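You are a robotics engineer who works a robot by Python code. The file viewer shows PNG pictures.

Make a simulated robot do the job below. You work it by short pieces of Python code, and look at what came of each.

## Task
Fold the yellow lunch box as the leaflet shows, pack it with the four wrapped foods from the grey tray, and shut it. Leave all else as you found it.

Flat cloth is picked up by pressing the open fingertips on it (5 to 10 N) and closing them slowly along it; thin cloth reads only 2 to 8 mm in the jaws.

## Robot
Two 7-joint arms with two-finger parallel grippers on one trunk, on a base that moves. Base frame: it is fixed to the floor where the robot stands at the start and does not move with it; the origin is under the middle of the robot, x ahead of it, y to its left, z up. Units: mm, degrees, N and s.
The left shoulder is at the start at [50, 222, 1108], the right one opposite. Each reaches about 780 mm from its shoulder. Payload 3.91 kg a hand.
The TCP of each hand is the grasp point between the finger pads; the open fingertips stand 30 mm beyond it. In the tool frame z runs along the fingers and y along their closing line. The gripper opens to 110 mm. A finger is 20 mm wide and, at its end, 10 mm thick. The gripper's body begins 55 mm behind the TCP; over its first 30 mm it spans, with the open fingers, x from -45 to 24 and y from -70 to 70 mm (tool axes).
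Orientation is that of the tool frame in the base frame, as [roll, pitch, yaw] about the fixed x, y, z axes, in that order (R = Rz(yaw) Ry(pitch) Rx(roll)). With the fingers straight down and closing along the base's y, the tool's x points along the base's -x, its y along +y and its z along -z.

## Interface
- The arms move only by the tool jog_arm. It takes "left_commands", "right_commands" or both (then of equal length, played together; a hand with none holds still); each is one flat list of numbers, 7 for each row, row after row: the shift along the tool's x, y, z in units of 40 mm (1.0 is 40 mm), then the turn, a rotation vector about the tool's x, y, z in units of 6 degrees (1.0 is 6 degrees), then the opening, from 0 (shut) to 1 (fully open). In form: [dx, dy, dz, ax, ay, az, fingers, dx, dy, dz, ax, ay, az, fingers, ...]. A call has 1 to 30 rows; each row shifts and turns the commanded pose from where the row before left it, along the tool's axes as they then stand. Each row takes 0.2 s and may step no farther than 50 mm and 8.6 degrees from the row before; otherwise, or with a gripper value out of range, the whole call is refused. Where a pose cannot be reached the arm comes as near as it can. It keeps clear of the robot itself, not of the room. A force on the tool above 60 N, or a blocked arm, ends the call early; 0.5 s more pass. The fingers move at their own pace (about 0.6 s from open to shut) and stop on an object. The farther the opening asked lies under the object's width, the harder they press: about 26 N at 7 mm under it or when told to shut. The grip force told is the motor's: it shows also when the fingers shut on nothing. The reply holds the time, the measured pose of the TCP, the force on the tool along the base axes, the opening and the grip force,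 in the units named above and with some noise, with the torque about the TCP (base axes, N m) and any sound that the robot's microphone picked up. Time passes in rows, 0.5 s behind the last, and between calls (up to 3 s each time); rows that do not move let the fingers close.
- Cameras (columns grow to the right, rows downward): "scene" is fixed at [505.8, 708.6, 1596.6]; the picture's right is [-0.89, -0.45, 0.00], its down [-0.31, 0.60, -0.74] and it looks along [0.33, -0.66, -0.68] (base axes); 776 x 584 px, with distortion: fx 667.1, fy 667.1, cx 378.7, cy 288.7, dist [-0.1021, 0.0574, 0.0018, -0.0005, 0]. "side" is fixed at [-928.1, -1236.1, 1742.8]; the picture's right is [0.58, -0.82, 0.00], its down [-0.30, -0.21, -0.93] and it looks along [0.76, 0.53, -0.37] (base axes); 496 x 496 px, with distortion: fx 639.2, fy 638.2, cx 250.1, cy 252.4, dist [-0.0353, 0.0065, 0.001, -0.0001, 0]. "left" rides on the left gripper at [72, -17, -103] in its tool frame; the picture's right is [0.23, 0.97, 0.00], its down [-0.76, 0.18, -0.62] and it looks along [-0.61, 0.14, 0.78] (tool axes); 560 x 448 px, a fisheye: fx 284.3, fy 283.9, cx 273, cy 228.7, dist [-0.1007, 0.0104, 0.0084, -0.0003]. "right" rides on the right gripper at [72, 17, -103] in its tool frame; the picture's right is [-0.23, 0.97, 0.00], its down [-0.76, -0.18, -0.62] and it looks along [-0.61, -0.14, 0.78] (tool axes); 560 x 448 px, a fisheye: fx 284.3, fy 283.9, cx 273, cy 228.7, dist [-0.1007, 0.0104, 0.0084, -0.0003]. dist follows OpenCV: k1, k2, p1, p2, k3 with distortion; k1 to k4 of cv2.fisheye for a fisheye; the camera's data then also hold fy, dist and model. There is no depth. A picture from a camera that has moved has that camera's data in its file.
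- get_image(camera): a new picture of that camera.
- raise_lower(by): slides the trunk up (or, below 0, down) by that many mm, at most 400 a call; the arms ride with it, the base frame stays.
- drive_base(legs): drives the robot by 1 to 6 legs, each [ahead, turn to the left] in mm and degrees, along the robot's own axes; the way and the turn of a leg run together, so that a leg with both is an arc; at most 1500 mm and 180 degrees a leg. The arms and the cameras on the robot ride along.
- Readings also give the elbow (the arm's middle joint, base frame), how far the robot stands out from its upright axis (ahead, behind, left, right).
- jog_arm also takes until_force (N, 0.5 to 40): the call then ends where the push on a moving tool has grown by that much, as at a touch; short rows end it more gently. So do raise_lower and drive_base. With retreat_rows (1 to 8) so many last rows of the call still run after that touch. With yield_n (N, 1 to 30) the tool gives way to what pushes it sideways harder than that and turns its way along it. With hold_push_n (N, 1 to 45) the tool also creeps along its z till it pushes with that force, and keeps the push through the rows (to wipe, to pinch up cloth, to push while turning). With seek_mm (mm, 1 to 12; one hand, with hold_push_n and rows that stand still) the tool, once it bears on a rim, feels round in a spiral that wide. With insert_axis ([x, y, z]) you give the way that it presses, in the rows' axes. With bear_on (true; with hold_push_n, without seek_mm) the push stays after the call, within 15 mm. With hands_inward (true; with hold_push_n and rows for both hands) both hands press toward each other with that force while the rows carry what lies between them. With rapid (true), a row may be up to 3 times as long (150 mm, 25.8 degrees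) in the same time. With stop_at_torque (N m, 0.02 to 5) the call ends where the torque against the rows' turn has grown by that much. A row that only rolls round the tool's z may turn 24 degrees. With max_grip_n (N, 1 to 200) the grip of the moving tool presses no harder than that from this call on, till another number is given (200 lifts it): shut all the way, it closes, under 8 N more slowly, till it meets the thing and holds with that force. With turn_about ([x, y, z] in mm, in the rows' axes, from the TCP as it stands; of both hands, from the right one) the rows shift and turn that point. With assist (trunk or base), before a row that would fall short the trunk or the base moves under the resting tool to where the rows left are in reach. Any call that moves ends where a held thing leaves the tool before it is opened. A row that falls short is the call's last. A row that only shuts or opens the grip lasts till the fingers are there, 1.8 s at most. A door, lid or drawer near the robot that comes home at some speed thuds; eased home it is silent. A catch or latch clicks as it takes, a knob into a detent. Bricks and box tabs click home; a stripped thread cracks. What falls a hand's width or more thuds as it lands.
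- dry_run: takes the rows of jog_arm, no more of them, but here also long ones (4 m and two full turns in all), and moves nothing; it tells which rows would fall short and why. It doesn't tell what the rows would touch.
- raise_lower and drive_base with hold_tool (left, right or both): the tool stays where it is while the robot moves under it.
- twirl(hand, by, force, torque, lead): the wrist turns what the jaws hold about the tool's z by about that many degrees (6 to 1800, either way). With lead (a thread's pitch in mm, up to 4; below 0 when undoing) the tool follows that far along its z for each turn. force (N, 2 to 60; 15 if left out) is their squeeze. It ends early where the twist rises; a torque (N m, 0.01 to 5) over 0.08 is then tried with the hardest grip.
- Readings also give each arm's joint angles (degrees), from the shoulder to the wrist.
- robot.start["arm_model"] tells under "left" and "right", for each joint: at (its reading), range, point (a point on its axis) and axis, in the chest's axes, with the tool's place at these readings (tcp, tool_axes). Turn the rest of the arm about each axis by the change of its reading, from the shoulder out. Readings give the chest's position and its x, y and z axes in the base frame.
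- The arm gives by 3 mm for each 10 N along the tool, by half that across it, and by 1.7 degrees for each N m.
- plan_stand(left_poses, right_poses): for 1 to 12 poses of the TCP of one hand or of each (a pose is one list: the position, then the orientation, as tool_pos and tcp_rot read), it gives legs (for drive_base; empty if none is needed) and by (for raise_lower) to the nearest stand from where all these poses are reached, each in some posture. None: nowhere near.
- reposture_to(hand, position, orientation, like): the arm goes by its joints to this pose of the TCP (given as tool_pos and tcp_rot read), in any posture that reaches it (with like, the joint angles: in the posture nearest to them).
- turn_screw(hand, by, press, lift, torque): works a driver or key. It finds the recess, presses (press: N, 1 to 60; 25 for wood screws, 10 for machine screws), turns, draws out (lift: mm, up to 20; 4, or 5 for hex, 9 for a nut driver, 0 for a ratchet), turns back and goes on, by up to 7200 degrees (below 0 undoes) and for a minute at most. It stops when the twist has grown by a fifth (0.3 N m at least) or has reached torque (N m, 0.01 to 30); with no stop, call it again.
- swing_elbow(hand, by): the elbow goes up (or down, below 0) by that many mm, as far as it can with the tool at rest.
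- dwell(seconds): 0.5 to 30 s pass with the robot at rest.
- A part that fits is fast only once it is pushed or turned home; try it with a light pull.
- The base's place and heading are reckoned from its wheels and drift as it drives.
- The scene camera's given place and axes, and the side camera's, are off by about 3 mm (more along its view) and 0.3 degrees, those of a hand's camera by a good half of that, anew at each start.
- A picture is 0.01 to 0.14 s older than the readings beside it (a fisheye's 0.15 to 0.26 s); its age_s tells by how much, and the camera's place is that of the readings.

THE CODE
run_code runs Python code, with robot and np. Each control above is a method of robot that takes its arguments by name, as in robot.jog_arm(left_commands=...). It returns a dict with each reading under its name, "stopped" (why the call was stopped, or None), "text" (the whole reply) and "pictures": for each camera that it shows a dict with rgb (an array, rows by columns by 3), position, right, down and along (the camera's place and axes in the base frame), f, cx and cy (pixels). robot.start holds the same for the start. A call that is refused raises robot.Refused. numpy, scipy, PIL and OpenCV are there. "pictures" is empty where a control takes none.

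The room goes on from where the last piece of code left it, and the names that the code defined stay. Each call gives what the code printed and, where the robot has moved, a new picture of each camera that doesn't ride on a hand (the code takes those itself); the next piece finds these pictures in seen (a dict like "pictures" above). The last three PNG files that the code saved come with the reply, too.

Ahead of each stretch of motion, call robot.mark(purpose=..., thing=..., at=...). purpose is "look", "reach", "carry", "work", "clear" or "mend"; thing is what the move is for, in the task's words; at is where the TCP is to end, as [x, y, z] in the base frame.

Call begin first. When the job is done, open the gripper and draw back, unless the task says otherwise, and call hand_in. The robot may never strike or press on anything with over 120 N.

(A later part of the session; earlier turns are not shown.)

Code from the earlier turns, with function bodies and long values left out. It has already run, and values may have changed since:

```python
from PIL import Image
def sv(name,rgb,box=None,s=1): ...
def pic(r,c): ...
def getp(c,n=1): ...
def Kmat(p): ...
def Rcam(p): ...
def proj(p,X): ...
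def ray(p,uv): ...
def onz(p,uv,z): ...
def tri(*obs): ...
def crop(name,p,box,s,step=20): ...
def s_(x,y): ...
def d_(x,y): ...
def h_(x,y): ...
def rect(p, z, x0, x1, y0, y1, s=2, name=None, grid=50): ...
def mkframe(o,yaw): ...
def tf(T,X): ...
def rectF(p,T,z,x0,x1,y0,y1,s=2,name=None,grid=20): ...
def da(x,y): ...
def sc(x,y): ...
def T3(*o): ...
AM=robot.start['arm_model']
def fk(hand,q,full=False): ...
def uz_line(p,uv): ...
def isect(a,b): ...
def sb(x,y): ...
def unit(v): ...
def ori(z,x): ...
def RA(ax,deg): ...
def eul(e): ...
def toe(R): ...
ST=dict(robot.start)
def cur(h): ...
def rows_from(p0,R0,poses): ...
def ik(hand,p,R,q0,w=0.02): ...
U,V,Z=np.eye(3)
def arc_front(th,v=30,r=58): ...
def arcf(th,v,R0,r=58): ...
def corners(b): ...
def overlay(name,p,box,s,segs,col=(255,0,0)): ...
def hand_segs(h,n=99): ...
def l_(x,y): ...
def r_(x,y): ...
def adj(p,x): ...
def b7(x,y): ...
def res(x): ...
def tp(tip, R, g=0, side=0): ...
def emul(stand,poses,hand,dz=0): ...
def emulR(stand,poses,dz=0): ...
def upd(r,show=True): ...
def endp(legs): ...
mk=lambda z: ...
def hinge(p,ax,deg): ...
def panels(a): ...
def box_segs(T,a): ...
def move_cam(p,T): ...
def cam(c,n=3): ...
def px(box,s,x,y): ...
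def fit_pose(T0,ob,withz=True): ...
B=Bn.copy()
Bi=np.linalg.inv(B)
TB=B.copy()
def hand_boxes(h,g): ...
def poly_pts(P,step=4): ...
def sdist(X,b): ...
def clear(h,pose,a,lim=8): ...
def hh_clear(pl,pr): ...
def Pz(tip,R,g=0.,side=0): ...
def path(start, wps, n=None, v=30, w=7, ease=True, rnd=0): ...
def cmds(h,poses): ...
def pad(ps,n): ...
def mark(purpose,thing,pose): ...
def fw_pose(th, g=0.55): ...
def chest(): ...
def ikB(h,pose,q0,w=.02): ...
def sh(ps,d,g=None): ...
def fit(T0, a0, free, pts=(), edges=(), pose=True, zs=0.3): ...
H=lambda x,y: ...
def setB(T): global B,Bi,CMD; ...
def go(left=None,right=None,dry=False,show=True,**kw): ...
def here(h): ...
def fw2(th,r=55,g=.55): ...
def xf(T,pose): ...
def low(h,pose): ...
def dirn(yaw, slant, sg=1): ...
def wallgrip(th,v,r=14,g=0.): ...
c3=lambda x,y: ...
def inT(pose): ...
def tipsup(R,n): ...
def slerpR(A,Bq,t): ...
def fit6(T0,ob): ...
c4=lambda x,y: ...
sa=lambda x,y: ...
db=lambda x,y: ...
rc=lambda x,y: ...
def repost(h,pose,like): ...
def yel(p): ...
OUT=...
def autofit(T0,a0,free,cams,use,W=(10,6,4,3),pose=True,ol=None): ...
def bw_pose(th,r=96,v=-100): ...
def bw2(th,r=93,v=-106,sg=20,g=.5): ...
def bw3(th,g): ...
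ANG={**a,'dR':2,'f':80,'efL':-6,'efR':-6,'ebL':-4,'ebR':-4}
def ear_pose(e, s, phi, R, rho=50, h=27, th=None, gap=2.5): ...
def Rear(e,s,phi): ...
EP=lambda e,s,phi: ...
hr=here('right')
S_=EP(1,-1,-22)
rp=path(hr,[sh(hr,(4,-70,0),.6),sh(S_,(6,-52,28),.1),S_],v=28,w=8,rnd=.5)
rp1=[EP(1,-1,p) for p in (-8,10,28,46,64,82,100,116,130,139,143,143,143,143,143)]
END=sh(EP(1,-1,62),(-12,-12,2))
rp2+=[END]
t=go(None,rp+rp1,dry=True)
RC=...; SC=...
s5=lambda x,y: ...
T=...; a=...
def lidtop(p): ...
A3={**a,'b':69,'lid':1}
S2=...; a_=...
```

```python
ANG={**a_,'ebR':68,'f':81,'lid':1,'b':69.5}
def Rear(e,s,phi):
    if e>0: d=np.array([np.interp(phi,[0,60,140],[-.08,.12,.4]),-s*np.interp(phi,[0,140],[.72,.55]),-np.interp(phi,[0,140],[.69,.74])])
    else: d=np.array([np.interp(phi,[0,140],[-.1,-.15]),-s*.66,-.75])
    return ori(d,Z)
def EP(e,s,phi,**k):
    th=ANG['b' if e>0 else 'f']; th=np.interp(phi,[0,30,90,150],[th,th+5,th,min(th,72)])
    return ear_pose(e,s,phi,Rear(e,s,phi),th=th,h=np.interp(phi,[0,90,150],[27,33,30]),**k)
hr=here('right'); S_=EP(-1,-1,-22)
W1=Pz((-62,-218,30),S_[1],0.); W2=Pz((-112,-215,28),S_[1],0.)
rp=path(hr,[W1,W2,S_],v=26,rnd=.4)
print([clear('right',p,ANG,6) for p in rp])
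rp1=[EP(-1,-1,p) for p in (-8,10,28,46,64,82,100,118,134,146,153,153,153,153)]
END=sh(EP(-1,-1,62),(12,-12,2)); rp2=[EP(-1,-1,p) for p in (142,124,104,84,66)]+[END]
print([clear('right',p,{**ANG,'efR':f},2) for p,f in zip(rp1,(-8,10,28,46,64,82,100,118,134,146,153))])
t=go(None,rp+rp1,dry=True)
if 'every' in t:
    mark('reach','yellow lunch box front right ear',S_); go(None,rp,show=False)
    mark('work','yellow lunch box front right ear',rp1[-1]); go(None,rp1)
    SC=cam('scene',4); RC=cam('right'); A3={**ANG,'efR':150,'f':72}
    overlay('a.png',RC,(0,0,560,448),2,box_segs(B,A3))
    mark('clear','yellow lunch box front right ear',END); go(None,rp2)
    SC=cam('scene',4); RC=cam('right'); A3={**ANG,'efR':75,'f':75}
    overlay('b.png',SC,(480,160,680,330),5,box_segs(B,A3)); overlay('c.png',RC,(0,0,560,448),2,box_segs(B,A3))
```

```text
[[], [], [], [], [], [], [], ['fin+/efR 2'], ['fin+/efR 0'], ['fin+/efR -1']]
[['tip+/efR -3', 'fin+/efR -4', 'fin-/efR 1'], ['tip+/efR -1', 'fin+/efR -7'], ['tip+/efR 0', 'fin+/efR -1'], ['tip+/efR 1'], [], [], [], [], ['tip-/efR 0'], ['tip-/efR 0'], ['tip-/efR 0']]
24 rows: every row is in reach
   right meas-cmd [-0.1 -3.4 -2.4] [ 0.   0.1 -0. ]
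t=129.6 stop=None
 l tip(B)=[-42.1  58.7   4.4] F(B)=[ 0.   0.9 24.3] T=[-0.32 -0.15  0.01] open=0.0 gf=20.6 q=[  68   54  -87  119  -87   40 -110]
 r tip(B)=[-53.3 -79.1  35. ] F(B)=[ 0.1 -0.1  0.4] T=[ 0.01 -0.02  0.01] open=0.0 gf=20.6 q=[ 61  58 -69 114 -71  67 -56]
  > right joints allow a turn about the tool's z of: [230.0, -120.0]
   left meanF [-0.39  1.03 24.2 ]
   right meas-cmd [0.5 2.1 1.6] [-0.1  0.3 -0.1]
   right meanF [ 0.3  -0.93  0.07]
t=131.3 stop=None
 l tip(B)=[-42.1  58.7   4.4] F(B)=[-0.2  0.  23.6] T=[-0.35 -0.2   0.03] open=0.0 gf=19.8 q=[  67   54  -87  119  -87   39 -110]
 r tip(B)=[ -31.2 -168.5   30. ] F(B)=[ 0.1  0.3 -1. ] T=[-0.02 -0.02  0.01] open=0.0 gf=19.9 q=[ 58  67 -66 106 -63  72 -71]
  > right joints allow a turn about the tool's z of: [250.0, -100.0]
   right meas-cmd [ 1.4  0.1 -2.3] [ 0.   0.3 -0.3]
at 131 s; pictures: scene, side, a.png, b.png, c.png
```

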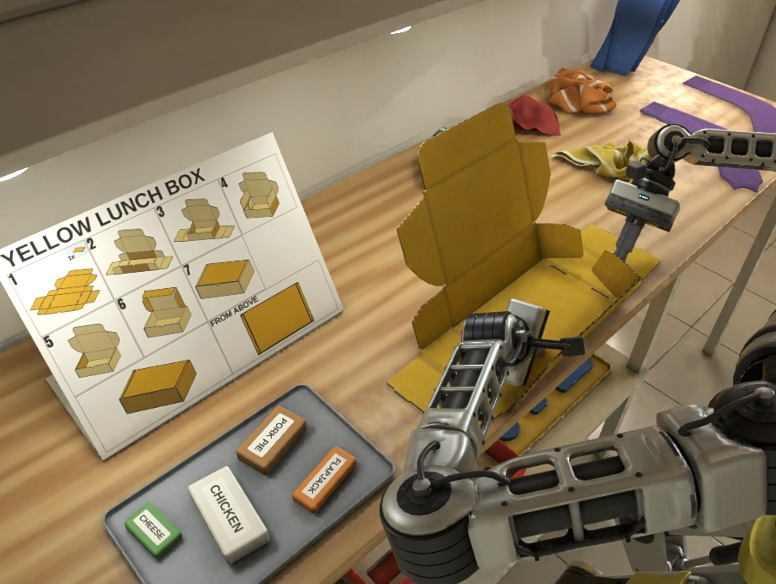

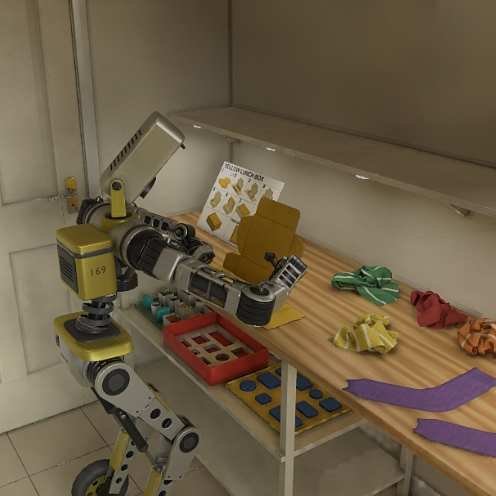

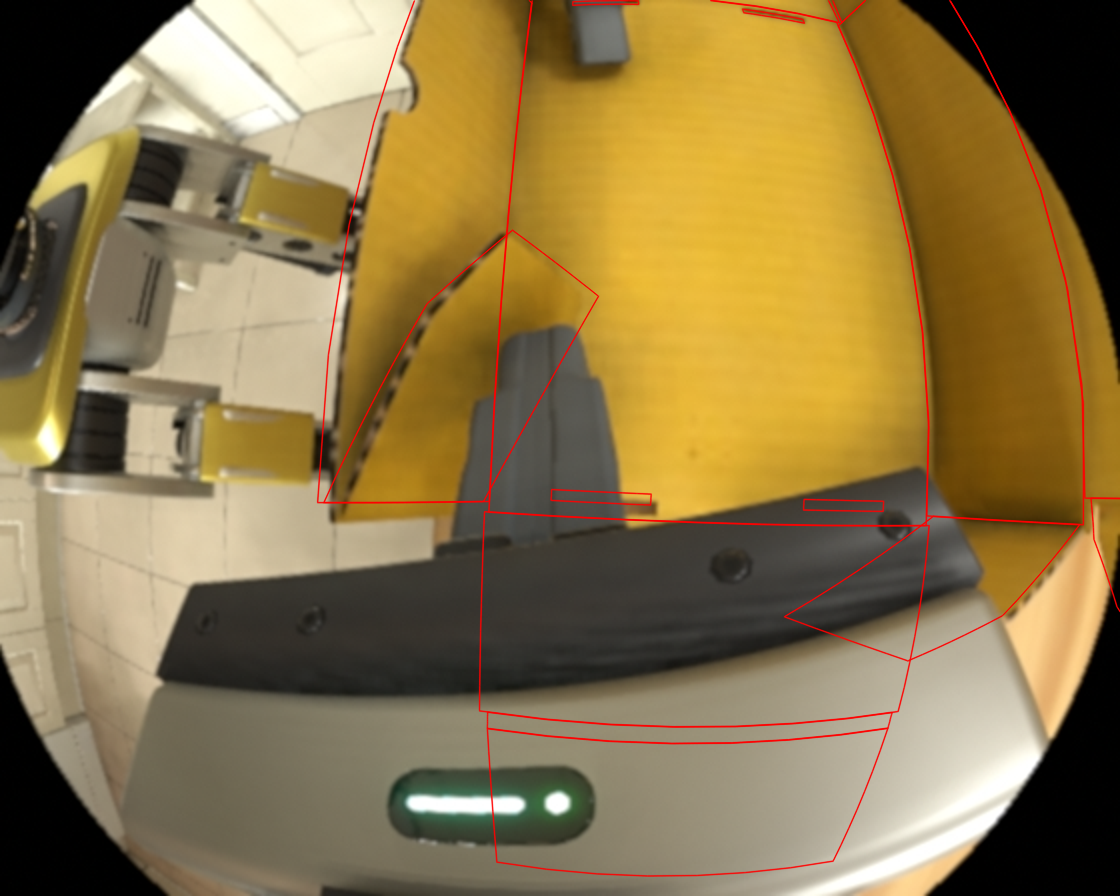

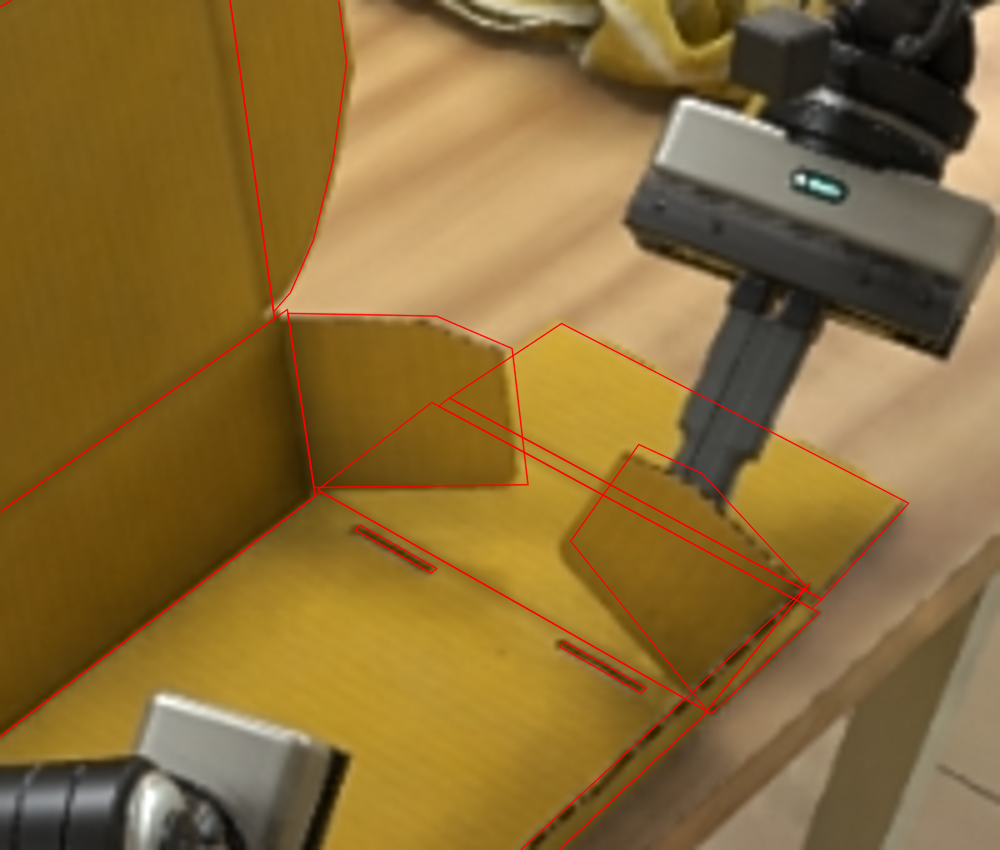

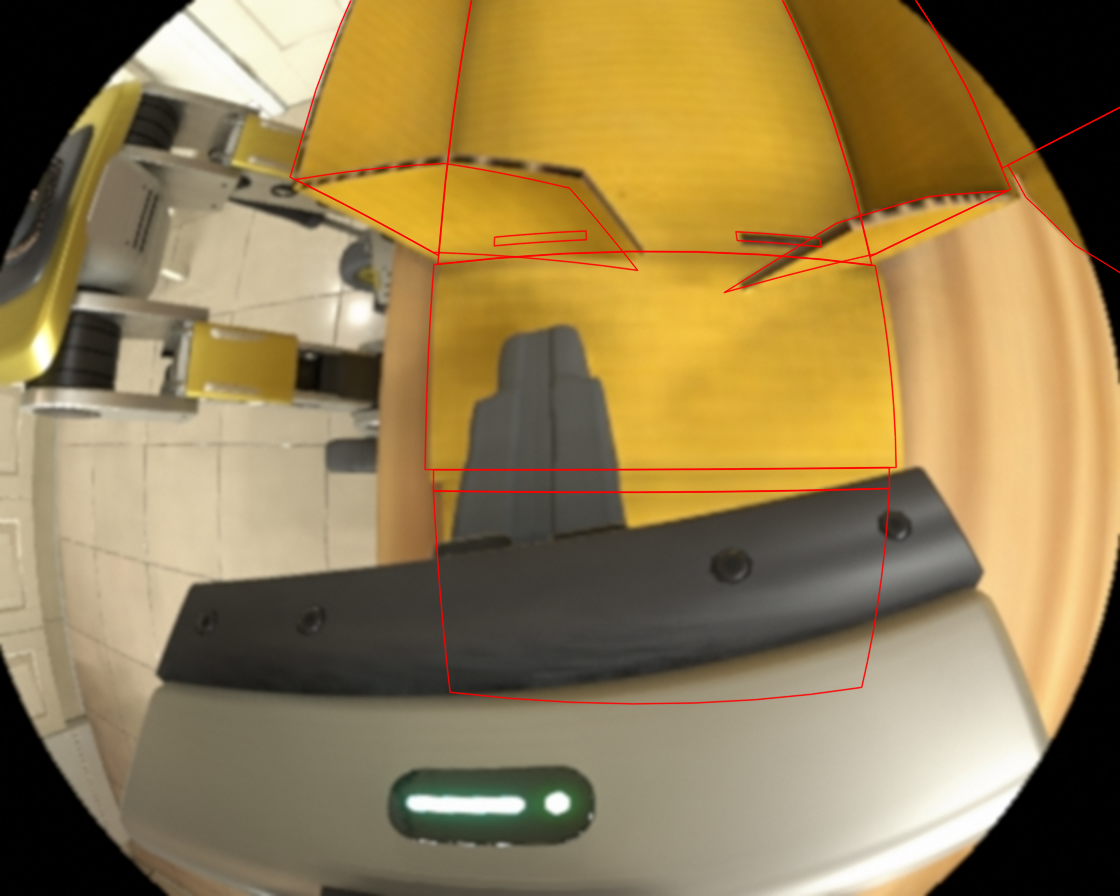

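```python
import inspect
ANG['efR']=80; ANG['f']=77
print(ANG)
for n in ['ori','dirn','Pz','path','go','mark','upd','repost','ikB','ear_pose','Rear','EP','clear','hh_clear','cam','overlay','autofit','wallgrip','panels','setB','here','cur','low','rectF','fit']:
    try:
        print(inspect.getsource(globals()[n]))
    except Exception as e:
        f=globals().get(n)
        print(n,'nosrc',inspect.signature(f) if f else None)
```

```text
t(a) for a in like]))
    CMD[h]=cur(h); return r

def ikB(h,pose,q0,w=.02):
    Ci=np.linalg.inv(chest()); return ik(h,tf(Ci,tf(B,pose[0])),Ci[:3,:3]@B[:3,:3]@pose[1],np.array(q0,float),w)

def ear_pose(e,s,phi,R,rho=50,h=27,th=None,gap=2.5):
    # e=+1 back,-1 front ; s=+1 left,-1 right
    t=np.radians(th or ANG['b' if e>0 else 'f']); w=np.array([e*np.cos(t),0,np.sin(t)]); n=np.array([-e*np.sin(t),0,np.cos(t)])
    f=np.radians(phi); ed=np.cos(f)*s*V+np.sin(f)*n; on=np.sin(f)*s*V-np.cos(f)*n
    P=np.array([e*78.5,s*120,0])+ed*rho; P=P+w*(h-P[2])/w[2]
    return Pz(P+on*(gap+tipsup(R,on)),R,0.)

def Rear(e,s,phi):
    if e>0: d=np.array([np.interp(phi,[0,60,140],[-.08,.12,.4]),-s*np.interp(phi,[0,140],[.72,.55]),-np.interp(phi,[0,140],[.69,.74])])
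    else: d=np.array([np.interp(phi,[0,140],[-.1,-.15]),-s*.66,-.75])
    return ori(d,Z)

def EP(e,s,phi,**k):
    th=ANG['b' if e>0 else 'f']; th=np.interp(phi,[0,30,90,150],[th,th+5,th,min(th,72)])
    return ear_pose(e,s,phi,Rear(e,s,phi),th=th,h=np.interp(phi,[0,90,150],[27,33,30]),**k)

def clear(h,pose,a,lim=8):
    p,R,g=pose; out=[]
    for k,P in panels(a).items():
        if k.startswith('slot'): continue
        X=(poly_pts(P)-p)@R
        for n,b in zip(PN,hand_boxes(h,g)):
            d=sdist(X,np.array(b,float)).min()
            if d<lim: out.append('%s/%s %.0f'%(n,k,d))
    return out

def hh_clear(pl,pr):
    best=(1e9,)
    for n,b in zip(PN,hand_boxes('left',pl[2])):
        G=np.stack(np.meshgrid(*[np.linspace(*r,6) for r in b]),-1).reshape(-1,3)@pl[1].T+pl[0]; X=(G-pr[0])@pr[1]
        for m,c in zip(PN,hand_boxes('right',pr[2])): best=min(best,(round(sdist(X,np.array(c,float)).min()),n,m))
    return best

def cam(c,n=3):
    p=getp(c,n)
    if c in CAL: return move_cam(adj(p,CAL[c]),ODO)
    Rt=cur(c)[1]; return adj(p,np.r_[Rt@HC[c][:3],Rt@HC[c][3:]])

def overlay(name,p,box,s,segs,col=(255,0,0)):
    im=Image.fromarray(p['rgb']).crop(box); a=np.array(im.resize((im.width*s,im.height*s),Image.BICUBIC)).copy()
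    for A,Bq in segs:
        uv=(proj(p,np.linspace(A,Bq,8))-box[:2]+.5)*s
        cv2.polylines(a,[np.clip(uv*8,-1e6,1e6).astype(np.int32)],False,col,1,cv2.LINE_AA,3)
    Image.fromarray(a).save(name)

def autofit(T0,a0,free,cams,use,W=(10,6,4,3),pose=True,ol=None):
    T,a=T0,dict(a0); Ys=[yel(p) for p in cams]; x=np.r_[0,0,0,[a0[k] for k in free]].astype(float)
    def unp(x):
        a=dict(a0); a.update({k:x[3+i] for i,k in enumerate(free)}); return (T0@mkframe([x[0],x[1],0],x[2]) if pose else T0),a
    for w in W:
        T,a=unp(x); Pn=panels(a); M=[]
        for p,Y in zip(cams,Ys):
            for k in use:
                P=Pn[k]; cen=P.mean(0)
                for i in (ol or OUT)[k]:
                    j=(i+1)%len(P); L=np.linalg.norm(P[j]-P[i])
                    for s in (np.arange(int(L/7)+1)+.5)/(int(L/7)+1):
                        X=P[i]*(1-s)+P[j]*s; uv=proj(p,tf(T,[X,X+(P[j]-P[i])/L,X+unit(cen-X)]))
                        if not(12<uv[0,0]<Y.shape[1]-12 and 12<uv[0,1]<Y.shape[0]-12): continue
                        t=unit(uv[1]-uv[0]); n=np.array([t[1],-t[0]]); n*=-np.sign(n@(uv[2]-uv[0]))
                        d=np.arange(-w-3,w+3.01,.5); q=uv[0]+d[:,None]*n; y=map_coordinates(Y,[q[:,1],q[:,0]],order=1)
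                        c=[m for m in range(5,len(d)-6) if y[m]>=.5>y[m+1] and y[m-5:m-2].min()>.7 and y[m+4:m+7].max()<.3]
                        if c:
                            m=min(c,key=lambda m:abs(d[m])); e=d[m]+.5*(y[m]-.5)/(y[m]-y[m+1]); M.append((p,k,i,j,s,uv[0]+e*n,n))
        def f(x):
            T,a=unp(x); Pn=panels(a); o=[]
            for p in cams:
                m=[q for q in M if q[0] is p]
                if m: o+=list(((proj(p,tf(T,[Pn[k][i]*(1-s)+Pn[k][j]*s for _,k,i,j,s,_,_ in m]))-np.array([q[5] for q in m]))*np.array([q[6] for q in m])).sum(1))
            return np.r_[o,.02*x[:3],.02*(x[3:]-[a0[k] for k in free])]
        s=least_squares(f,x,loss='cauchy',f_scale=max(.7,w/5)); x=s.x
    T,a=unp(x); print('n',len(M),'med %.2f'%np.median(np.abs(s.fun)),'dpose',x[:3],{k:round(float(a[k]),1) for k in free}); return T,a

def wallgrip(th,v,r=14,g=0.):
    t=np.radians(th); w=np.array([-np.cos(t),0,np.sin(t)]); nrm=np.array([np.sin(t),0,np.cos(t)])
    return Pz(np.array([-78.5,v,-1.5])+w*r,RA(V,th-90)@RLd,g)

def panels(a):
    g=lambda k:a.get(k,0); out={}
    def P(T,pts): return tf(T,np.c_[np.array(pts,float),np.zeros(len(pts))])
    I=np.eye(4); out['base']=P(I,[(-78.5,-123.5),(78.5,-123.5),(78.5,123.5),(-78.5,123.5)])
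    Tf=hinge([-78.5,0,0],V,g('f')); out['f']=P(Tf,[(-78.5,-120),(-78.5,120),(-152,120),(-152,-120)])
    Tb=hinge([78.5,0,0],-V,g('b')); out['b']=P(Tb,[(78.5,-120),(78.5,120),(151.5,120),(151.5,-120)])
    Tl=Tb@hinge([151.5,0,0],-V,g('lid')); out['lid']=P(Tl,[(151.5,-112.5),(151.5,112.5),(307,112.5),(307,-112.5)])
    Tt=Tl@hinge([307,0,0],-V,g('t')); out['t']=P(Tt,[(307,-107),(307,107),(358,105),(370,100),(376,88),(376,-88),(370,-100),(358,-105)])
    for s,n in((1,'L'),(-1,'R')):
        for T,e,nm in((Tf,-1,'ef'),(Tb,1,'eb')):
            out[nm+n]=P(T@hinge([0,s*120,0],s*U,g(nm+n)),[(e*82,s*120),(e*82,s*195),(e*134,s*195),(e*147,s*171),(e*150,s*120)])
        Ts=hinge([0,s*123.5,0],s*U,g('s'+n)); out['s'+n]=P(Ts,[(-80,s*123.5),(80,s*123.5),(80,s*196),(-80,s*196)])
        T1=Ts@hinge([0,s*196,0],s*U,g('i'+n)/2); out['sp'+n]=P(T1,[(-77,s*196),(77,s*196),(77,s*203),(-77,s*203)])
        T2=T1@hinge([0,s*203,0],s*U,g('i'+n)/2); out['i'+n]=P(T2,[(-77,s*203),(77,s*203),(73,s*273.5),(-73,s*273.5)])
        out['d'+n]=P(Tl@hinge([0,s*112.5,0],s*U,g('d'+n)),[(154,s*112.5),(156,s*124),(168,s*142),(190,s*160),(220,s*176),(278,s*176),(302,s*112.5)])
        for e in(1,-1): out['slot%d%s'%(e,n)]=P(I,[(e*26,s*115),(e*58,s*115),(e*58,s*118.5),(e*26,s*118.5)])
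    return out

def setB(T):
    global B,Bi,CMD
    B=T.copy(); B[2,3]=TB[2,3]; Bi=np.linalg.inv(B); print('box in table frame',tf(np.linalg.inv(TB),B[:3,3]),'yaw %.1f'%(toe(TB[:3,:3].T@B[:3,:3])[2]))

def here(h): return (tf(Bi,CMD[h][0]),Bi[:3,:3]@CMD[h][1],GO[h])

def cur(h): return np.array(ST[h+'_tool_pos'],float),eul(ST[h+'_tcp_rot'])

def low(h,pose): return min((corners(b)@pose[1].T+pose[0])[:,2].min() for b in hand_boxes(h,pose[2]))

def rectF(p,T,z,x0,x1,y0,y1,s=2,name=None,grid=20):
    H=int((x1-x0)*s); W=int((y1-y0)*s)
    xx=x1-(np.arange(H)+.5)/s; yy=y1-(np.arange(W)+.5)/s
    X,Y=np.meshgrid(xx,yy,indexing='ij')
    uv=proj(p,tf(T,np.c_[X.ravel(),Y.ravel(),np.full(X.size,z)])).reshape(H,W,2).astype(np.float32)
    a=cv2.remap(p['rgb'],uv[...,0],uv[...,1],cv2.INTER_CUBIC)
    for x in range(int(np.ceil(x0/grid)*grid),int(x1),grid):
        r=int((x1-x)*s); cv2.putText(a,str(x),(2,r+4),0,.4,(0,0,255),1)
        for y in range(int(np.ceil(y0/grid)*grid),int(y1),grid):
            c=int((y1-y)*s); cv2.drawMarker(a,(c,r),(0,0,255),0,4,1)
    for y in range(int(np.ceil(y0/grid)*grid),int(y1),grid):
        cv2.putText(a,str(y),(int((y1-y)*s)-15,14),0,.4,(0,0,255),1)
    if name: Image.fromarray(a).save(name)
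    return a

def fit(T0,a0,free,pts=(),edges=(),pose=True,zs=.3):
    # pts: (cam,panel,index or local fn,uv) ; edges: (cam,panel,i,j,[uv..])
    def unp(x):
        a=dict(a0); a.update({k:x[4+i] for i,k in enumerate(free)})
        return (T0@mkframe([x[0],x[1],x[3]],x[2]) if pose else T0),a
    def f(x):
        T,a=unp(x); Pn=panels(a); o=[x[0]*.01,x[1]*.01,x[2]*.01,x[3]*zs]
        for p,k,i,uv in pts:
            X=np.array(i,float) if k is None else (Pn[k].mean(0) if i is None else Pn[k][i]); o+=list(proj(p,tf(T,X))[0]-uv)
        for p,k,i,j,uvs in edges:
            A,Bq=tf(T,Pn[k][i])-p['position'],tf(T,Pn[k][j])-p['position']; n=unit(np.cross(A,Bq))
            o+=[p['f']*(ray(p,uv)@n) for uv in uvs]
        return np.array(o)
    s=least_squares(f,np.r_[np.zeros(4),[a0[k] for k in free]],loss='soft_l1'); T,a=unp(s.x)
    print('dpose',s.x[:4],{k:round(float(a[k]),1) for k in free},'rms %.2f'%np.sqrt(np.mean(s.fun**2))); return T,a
at 131 s; pictures: none, as the robot has not moved
```

```python
print(ANG); print(OUT)
S=cam('scene'); D=cam('side')
Image.fromarray(S['rgb']).resize((1552,1168),Image.BICUBIC).save('s.png')
Image.fromarray(D['rgb']).resize((992,992),Image.BICUBIC).save('d.png')
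```

```text
{'f': 77, 'efL': -6, 'efR': 80, 'b': 69.5, 'lid': 1, 't': 0, 'dR': np.float64(-3.95241752046114), 'dL': np.float64(-11.907217329867962), 'ebL': -4, 'ebR': 68, 'sL': 0, 'sR': 0, 'iL': 0, 'iR': 0}
{'iL': [1, 2, 3], 'iR': [1, 2, 3], 'dL': [1, 2, 3, 4, 5], 'dR': [1, 2, 3, 4, 5], 't': [1, 2, 3, 4, 5, 6, 7], 'ebL': [1, 2, 3], 'ebR': [1, 2, 3], 'efL': [1, 2, 3], 'efR': [1, 2, 3], 'f': [2], 'base': [0, 1, 2, 3], 'sL': [1, 3], 'sR': [1, 3], 'lid': [1, 3], 'b': [1, 3]}
at 131 s; pictures: s.png, d.png
```

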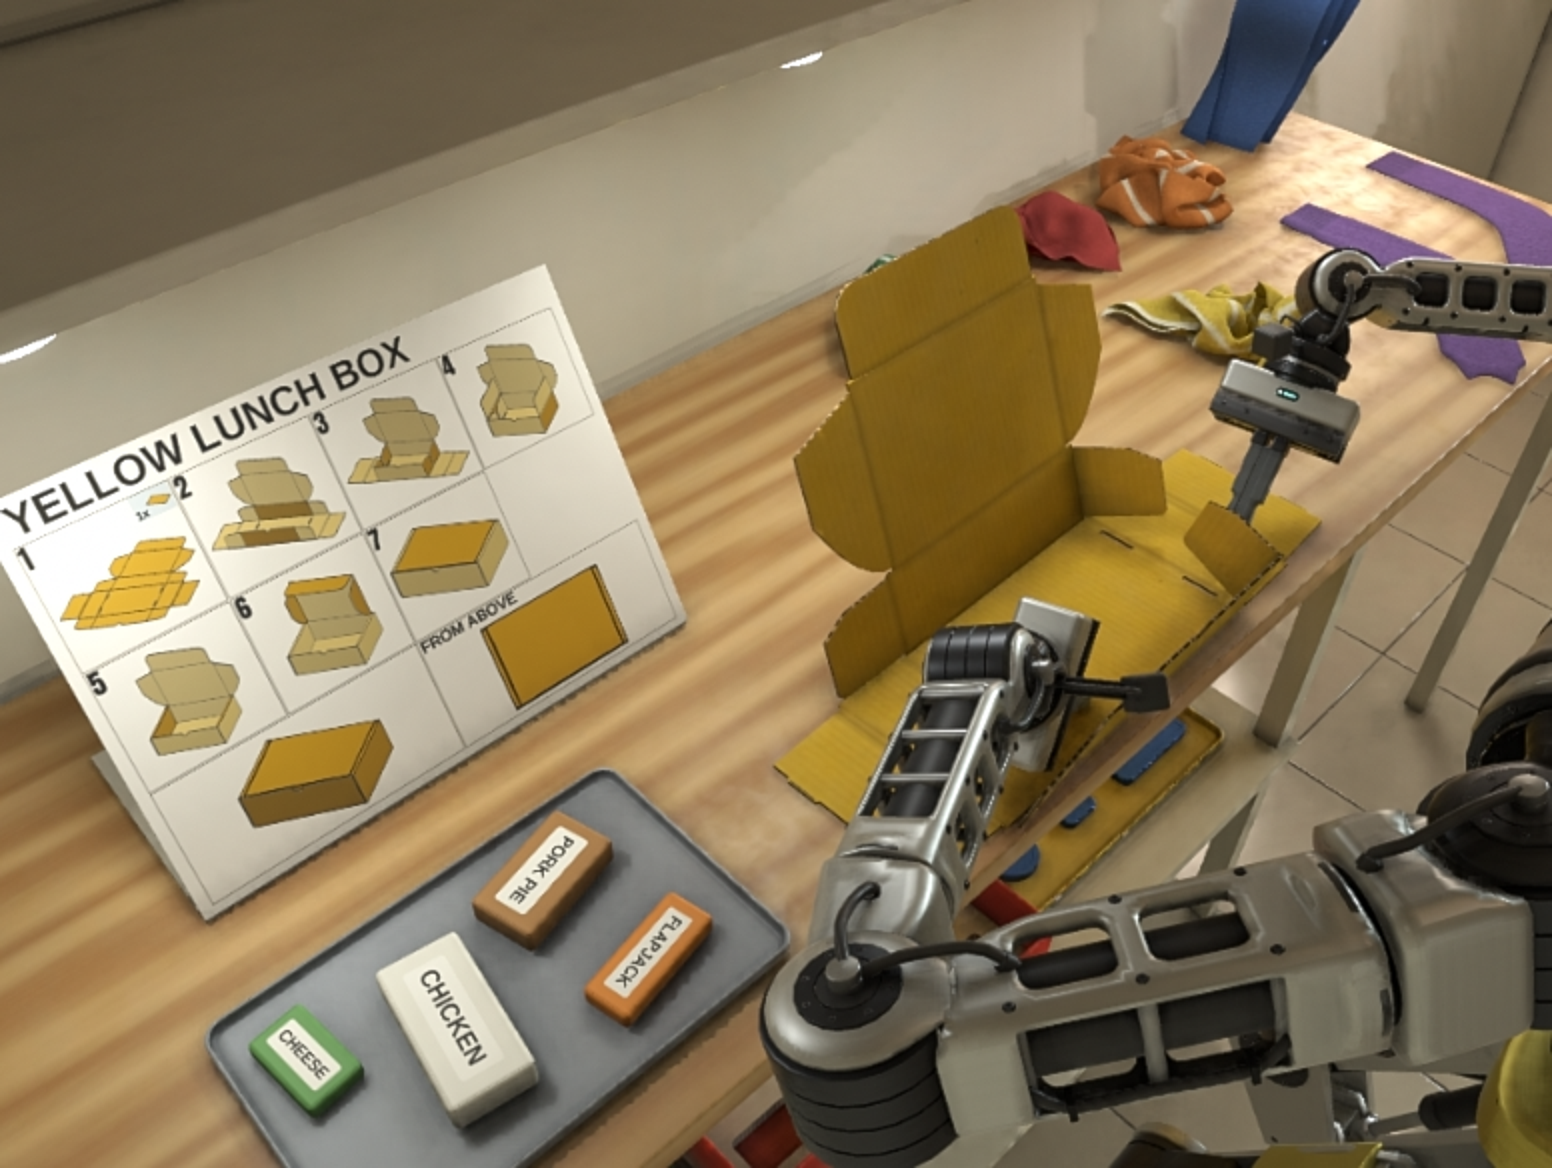

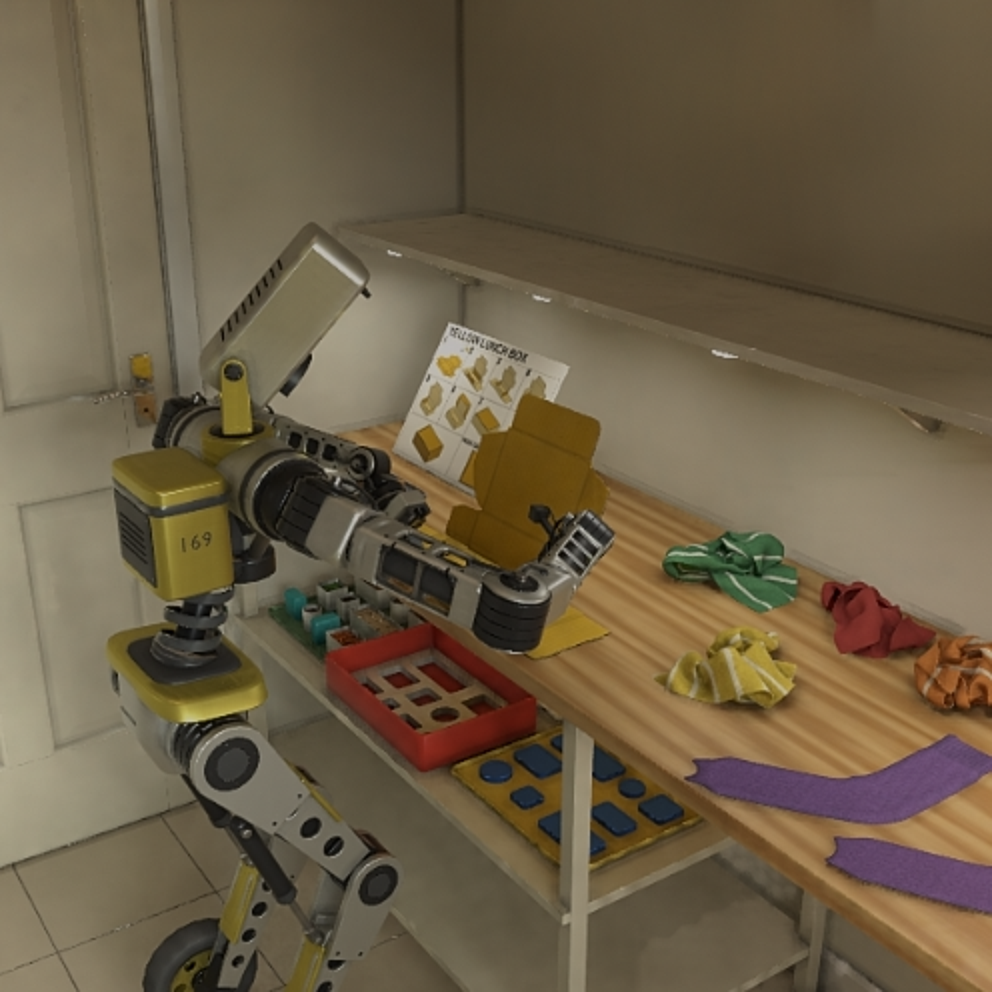

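```python
print(AM['left']['range'],AM['right']['range'])
print('leaflet',[np.round(tf(Bi,onz(S,np.array(p)/2-.5,TB[2,3]-3))) for p in [(686,615),(207,920)]])
def PIN(s,th,ga,psi,cs=1,a=45,uc=-55,gap=0.,ai=None):
    w=lambda t:np.cos(np.radians(t))*s*V+np.sin(np.radians(t))*Z
    o=lambda t:np.sin(np.radians(t))*s*V-np.cos(np.radians(t))*Z
    S1=np.array([uc,s*123.5,-1.5])+72.5*w(th); S2=S1+7*w(th+ga/2)
    Pw=S1-a*w(th)+(1.5+gap)*o(th); Pi=S2+(ai or a)*w(th+ga)+(1.5+gap)*o(th+ga)
    ch=unit(Pi-Pw); n=s*np.cross(U,ch); p=np.radians(psi)
    z=np.cos(p)*n+np.sin(p)*U; e=np.cos(p)*U-np.sin(p)*n
    tip=(Pw+Pi)/2+10*e
    if psi>90: tip=tip-n*(80+uc)*np.tan(p-np.pi/2)
    return Pz(tip,ori(z,cs*e),np.linalg.norm(Pi-Pw)/110)
SEQ=[(0,0,105),(20,0,102),(40,0,95),(60,0,85),(75,5,76),(90,15,66),(90,40,56),(90,65,47),(90,90,38),(90,115,28),(90,140,18),(90,160,12),(90,180,8)]
def ikseq(h,poses,q0,dz=0,du=0,dbox=(0,0,0),show=True):
    q=np.array(q0,float); out=[]
    for p in poses:
        q,e=ikB(h,sh(p,np.array(dbox)+[-du,0,-dz]),q); out.append((q,e))
        if show: print('  ',np.round(q).astype(int),'%.0f'%e)
    return out
for cs,q0 in((1,[0,30,0,120,0,0,0]),(-1,[0,30,0,120,0,0,0])):
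  for du in(0,-100):
    print('cs',cs,'du',du)
    ikseq('left',[PIN('x' and 1,*k,cs=cs) for k in SEQ[::2]],ST['left_joint angles'],dz=110,du=du,dbox=(-58,0,0))
```

```text
[[-66.0, 170.0], [-23.0, 147.0], [-147.0, 147.0], [2.0, 144.0], [-164.0, 164.0], [-115.0, 115.0], [-172.0, 172.0]] [[-66.0, 170.0], [-23.0, 147.0], [-147.0, 147.0], [2.0, 144.0], [-164.0, 164.0], [-115.0, 115.0], [-172.0, 172.0]]
leaflet [array([235., 215.,  -3.]), array([240., 639.,  -3.])]
cs 1 du 0
   [ -47   22   -7  116 -161   -7 -169] 83
   [ -45   53    0  138 -161   24 -169] 180
   [  91   -2 -144  137 -161  112 -105] 141
   [  94  -10 -144  141 -161  112 -138] 118
   [ 103    0 -144  141 -161   81 -169] 90
   [ 126  -18 -144  141 -146   47 -169] 81
   [ 133  -20 -144  141 -142   34 -169] 97
cs 1 du -100
   [ -28   22  -10  109 -161    4 -169] 74
   [ -12   54  -21  126 -161   30 -169] 159
   [  81   51 -109  134 -161   68 -169] 179
   [ 102   -1 -144  131 -161   94 -145] 126
   [ 109    8 -144  130 -161   64 -169] 100
   [ 118   -3 -144  132 -151   53 -169] 131
   [ 135  -20 -144  136 -139   38 -169] 158
cs -1 du 0
   [ -7  47 -74 115 -75 -73 -71] 0
   [  -7   45  -75  118  -85  -81 -113] 0
   [  -2   51  -79  120  -94  -69 -145] 0
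   [ -44   25  -16  131 -128    6 -154] 0
   [ -32   20  -14  140 -152   50 -143] 0
   [  -6   17  -26  137 -160   96 -139] 0
   [  25   27  -54  127 -148  112 -114] 0
cs -1 du -100
   [  2  43 -65 109 -63 -61 -76] 0
   [   4   41  -68  112  -72  -71 -115] 0
   [  11   48  -74  114  -82  -60 -144] 0
   [  56   54 -116  122  -59  -54 -169] 0
   [  91   44 -144  120  -43  -36 -169] 28
   [  90   40 -122  118 -128   42  -82] 0
   [  93   27 -121  107 -105   60  -95] 0
at 131 s; pictures: none, as the robot has not moved
```

```python
T1,A1=autofit(B,ANG,['ebL','b','dL','dR','ebR'],[S],['iL','iR','dL','dR','t','ebL','sL','sR'])
RHR=ori(dirn(8,70,1),Z)
HR=Pz([0,-12,4],RHR)
print(clear('right',HR,ANG,15))
for dz in (0,110):
    print('dz',dz); ikseq('right',[HR,sh(HR,[-58,0,0])],ST['right_joint angles'],dz=dz)
    ikseq('left',[EP(1,1,f) for f in(-22,40,100,153)]+[EP(-1,1,f) for f in(-22,40,100,150)],ST['left_joint angles'],dz=dz)
for e,k in((1,'ebL'),(-1,'efL')):
    for f in(-22,0,30,60,90,120,150):
        a=dict(ANG); a[k]=max(f,ANG[k]); a['ebL']=a['ebL'] if e>0 else 70
        p=EP(e,1,f); print(e,f,np.round(p[0]+30*p[1][:,2]),clear('left',p,a,8),hh_clear(p,HR))
overlay('o.png',S,(360,80,700,440),3,box_segs(T1,A1))
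```

```text
n 171 med 0.37 dpose [-0.2   1.86  0.66] {'ebL': -1.5, 'b': 69.8, 'dL': -8.4, 'dR': 0.8, 'ebR': 68.0}
['tip+/base 1', 'tip-/base 1']
dz 0
   [  69   34  -76  108 -102   77  -12] 0
   [  67   38  -77  121 -106   78   -2] 0
   [ 74  39 -80  64 -55  73 -82] 0
   [ 73  55 -83  92 -62  58 -61] 0
   [ 73  58 -84 114 -92  45 -14] 0
   [  70   49  -81  115 -115   48   16] 0
   [ 60  74 -76 128 -71  56 -57] 0
   [ 63  67 -74 116 -67  63 -62] 0
   [ 66  56 -75 110 -69  64 -58] 0
   [ 67  51 -77 113 -74  62 -51] 0
dz 110
   [  55   32  -78   99 -114   68  -18] 0
   [  52   36  -80  112 -120   69   -9] 0
   [ 63  32 -78  49 -57  70 -95] 0
   [ 59  49 -81  82 -64  51 -73] 0
   [  54   52  -80  104 -101   37  -22] 0
   [  48   44  -73  106 -127   42    7] 0
   [ 36  66 -68 117 -82  51 -66] 0
   [ 41  60 -66 106 -77  59 -72] 0
   [ 46  50 -67 100 -80  62 -67] 0
   [ 46  46 -69 104 -85  60 -61] 0
1 -22 [119. 162.  23.] ['fin+/ebL 2', 'cam/dL 3'] (168, 'cam', 'cam')
1 0 [103. 170.  22.] ['tip+/ebL 0', 'tip-/ebL 8', 'fin+/ebL -7', 'fin-/ebL 6'] (168, 'cam', 'cam')
1 30 [ 74. 171.  25.] ['tip+/ebL 1', 'fin+/ebL -0'] (157, 'cam', 'cam')
1 60 [ 50. 158.  29.] ['tip+/ebL 2'] (137, 'cam', 'cam')
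1 90 [ 37. 133.  33.] ['tip+/ebL 3', 'tip-/ebL 6'] (110, 'cam', 'cam')
1 120 [ 40. 103.  33.] ['tip+/ebL 3', 'tip-/ebL 3'] (81, 'cam', 'cam')
1 150 [54. 82. 33.] ['tip+/ebL 6', 'tip-/ebL 3'] (60, 'body', 'cam')
-1 -22 [-116.  161.   24.] ['fin-/efL -3'] (151, 'cam', 'cam')
-1 0 [-97. 170.  24.] ['tip+/efL 6', 'tip-/efL -3', 'fin+/efL 2', 'fin-/efL -4'] (149, 'cam', 'cam')
-1 30 [-70. 171.  27.] ['tip-/efL 1', 'fin-/efL -1'] (141, 'cam', 'cam')
-1 60 [-48. 158.  30.] ['tip-/efL 2'] (125, 'cam', 'cam')
-1 90 [-35. 132.  33.] ['tip+/efL 5', 'tip-/efL 3'] (100, 'cam', 'cam')
-1 120 [-37. 105.  33.] ['tip+/efL 2', 'tip-/efL 5'] (74, 'cam', 'cam')
-1 150 [-52.  83.  33.] ['tip+/efL 0', 'tip-/efL 7'] (56, 'cam', 'cam')
at 131 s; pictures: o.png
```

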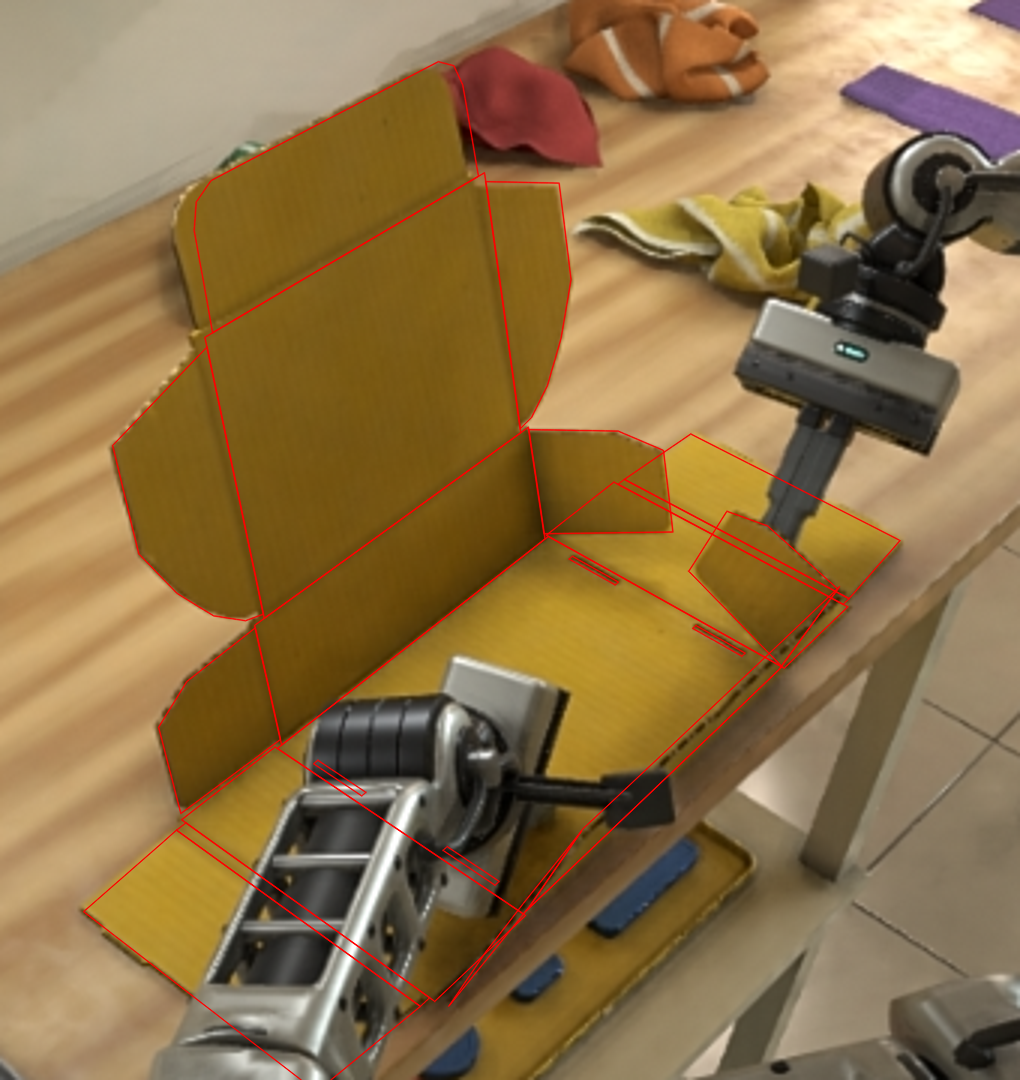

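```python
def seqI(SEQ,n=3):
    A=np.array(SEQ,float); t=np.arange(0,len(A)-1+1e-9,1/n); return [tuple(np.interp(x,np.arange(len(A)),A[:,i]) for i in range(A.shape[1])) for x in t]
SEQ2=[(0,0,104),(20,0,98),(40,0,86),(60,0,72),(76,4,58),(90,15,46),(90,40,38),(90,65,31),(90,90,25),(90,115,20),(90,140,15),(90,160,11),(90,180,8)]
rg=np.array(AM['left']['range'])
for nm,SQ in(('A',SEQ),('B',SEQ2)):
  for dz,du in((0,0),(0,-100),(60,0),(110,0),(110,-80)):
    q=ST['left_joint angles']
    ap=path(sh(EP(-1,1,66),[58,0,0]),[sh(PIN(1,*SQ[0],cs=-1),[-30,0,10])],n=6)
    o=ikseq('left',ap+[PIN(1,*k,cs=-1) for k in seqI(SQ,2)],[46,50,-67,100,-80,62,-67],dz=dz,du=du,dbox=(-58,0,0),show=False)
    Q=np.array([a for a,e in o]); E=np.array([e for a,e in o])
    print(nm,dz,du,'maxerr %.0f'%E.max(),'minmargin',np.round(np.minimum(Q-rg[:,0],rg[:,1]-Q).min(0)),'maxstep',np.round(np.abs(np.diff(Q[5:],axis=0)).max(0)))
    print(np.round(Q[5::6]).astype(int).tolist())
```

```text
A 0 0 maxerr 66 minmargin [ 3.  8. 70.  3.  3. 13.  3.] maxstep [22. 15. 21.  3. 27. 16. 27.]
[[-63, -7, -8, 141, -161, 3, -29], [-60, -5, -15, 141, -161, -10, -84], [-46, 22, -15, 141, -109, 3, -169], [3, 25, -14, 141, -132, 86, -128], [69, 39, -76, 137, -111, 98, -87]]
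A 0 -100 maxerr 13 minmargin [23.  3. 87.  3.  3.  3. 53.] maxstep [ 7.  7.  8.  5.  4.  9. 11.]
[[-43, -20, -3, 137, -161, 22, -37], [-37, -16, -8, 134, -161, 10, -87], [-21, 17, -13, 140, -158, 32, -111], [16, 33, -25, 136, -139, 79, -117], [50, 27, -49, 116, -125, 112, -114]]
A 60 0 maxerr 32 minmargin [ 4. 12. 83.  3.  3.  3. 35.] maxstep [14.  5. 10.  3.  6. 14. 12.]
[[-62, -4, -8, 129, -161, -7, -28], [-56, -2, -13, 129, -161, -18, -80], [-47, 23, -16, 139, -161, 5, -118], [-14, 31, -20, 141, -147, 63, -130], [33, 30, -53, 134, -137, 112, -106]]
A 110 0 maxerr 91 minmargin [60. 56.  3.  7. 18. 30.  3.] maxstep [35.  7. 37. 14. 93. 67. 96.]
[[-6, 49, -81, 118, -77, -79, -70], [-1, 46, -83, 117, -87, -84, -121], [43, 54, -124, 129, -75, -74, -169], [84, 56, -144, 128, -60, -28, -169], [80, 37, -112, 130, -126, 71, -79]]
A 110 -80 maxerr 0 minmargin [24. 10. 84. 15.  3.  8. 50.] maxstep [ 7.  5.  3.  4.  4. 10. 12.]
[[-42, -7, -4, 115, -157, -1, -32], [-37, -5, -9, 113, -161, -14, -78], [-27, 23, -19, 122, -161, 5, -111], [2, 39, -34, 128, -150, 55, -119], [31, 26, -49, 114, -143, 102, -122]]
B 0 0 maxerr 40 minmargin [ 3. 12. 38.  3.  3. 39. 36.] maxstep [28. 10. 24.  3. 26. 13. 23.]
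[[-63, -6, -8, 140, -161, 1, -29], [-55, 9, -12, 137, -161, -17, -74], [-30, 61, -17, 141, -119, -1, -124], [66, 66, -82, 141, -116, 47, -96], [102, 38, -109, 137, -102, 72, -80]]
B 0 -100 maxerr 3 minmargin [23.  3. 76.  6.  3. 14. 66.] maxstep [12. 11.  9.  5. 10.  9. 11.]
[[-43, -19, -3, 136, -161, 20, -36], [-33, 3, -9, 129, -161, -1, -72], [3, 60, -32, 134, -151, 14, -78], [47, 55, -56, 129, -117, 59, -105], [67, 35, -69, 116, -112, 97, -106]]
B 60 0 maxerr 78 minmargin [66. 56.  3.  3. 28. 27.  3.] maxstep [29.  7. 30. 12. 87. 52. 95.]
[[0, 54, -88, 129, -75, -85, -76], [8, 54, -91, 124, -93, -82, -119], [28, 75, -90, 138, -80, -31, -160], [100, 60, -144, 131, -51, -7, -169], [93, 37, -114, 134, -115, 69, -77]]
B 110 0 maxerr 83 minmargin [58. 56.  3.  9. 24. 33.  3.] maxstep [49.  6. 51. 14. 92. 58. 94.]
[[-8, 49, -80, 117, -79, -78, -70], [0, 49, -82, 112, -97, -79, -111], [16, 69, -82, 128, -92, -31, -152], [91, 55, -144, 127, -53, -14, -169], [83, 36, -115, 129, -125, 69, -78]]
B 110 -80 maxerr 46 minmargin [70. 52.  3. 21. 33. 32.  3.] maxstep [22.  8. 30.  8. 92. 46. 84.]
[[14, 48, -89, 115, -64, -78, -69], [23, 48, -95, 107, -82, -80, -109], [46, 63, -102, 119, -85, -31, -144], [98, 44, -144, 117, -41, -11, -169], [89, 33, -117, 114, -113, 60, -91]]
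at 131 s; pictures: none, as the robot has not moved
```

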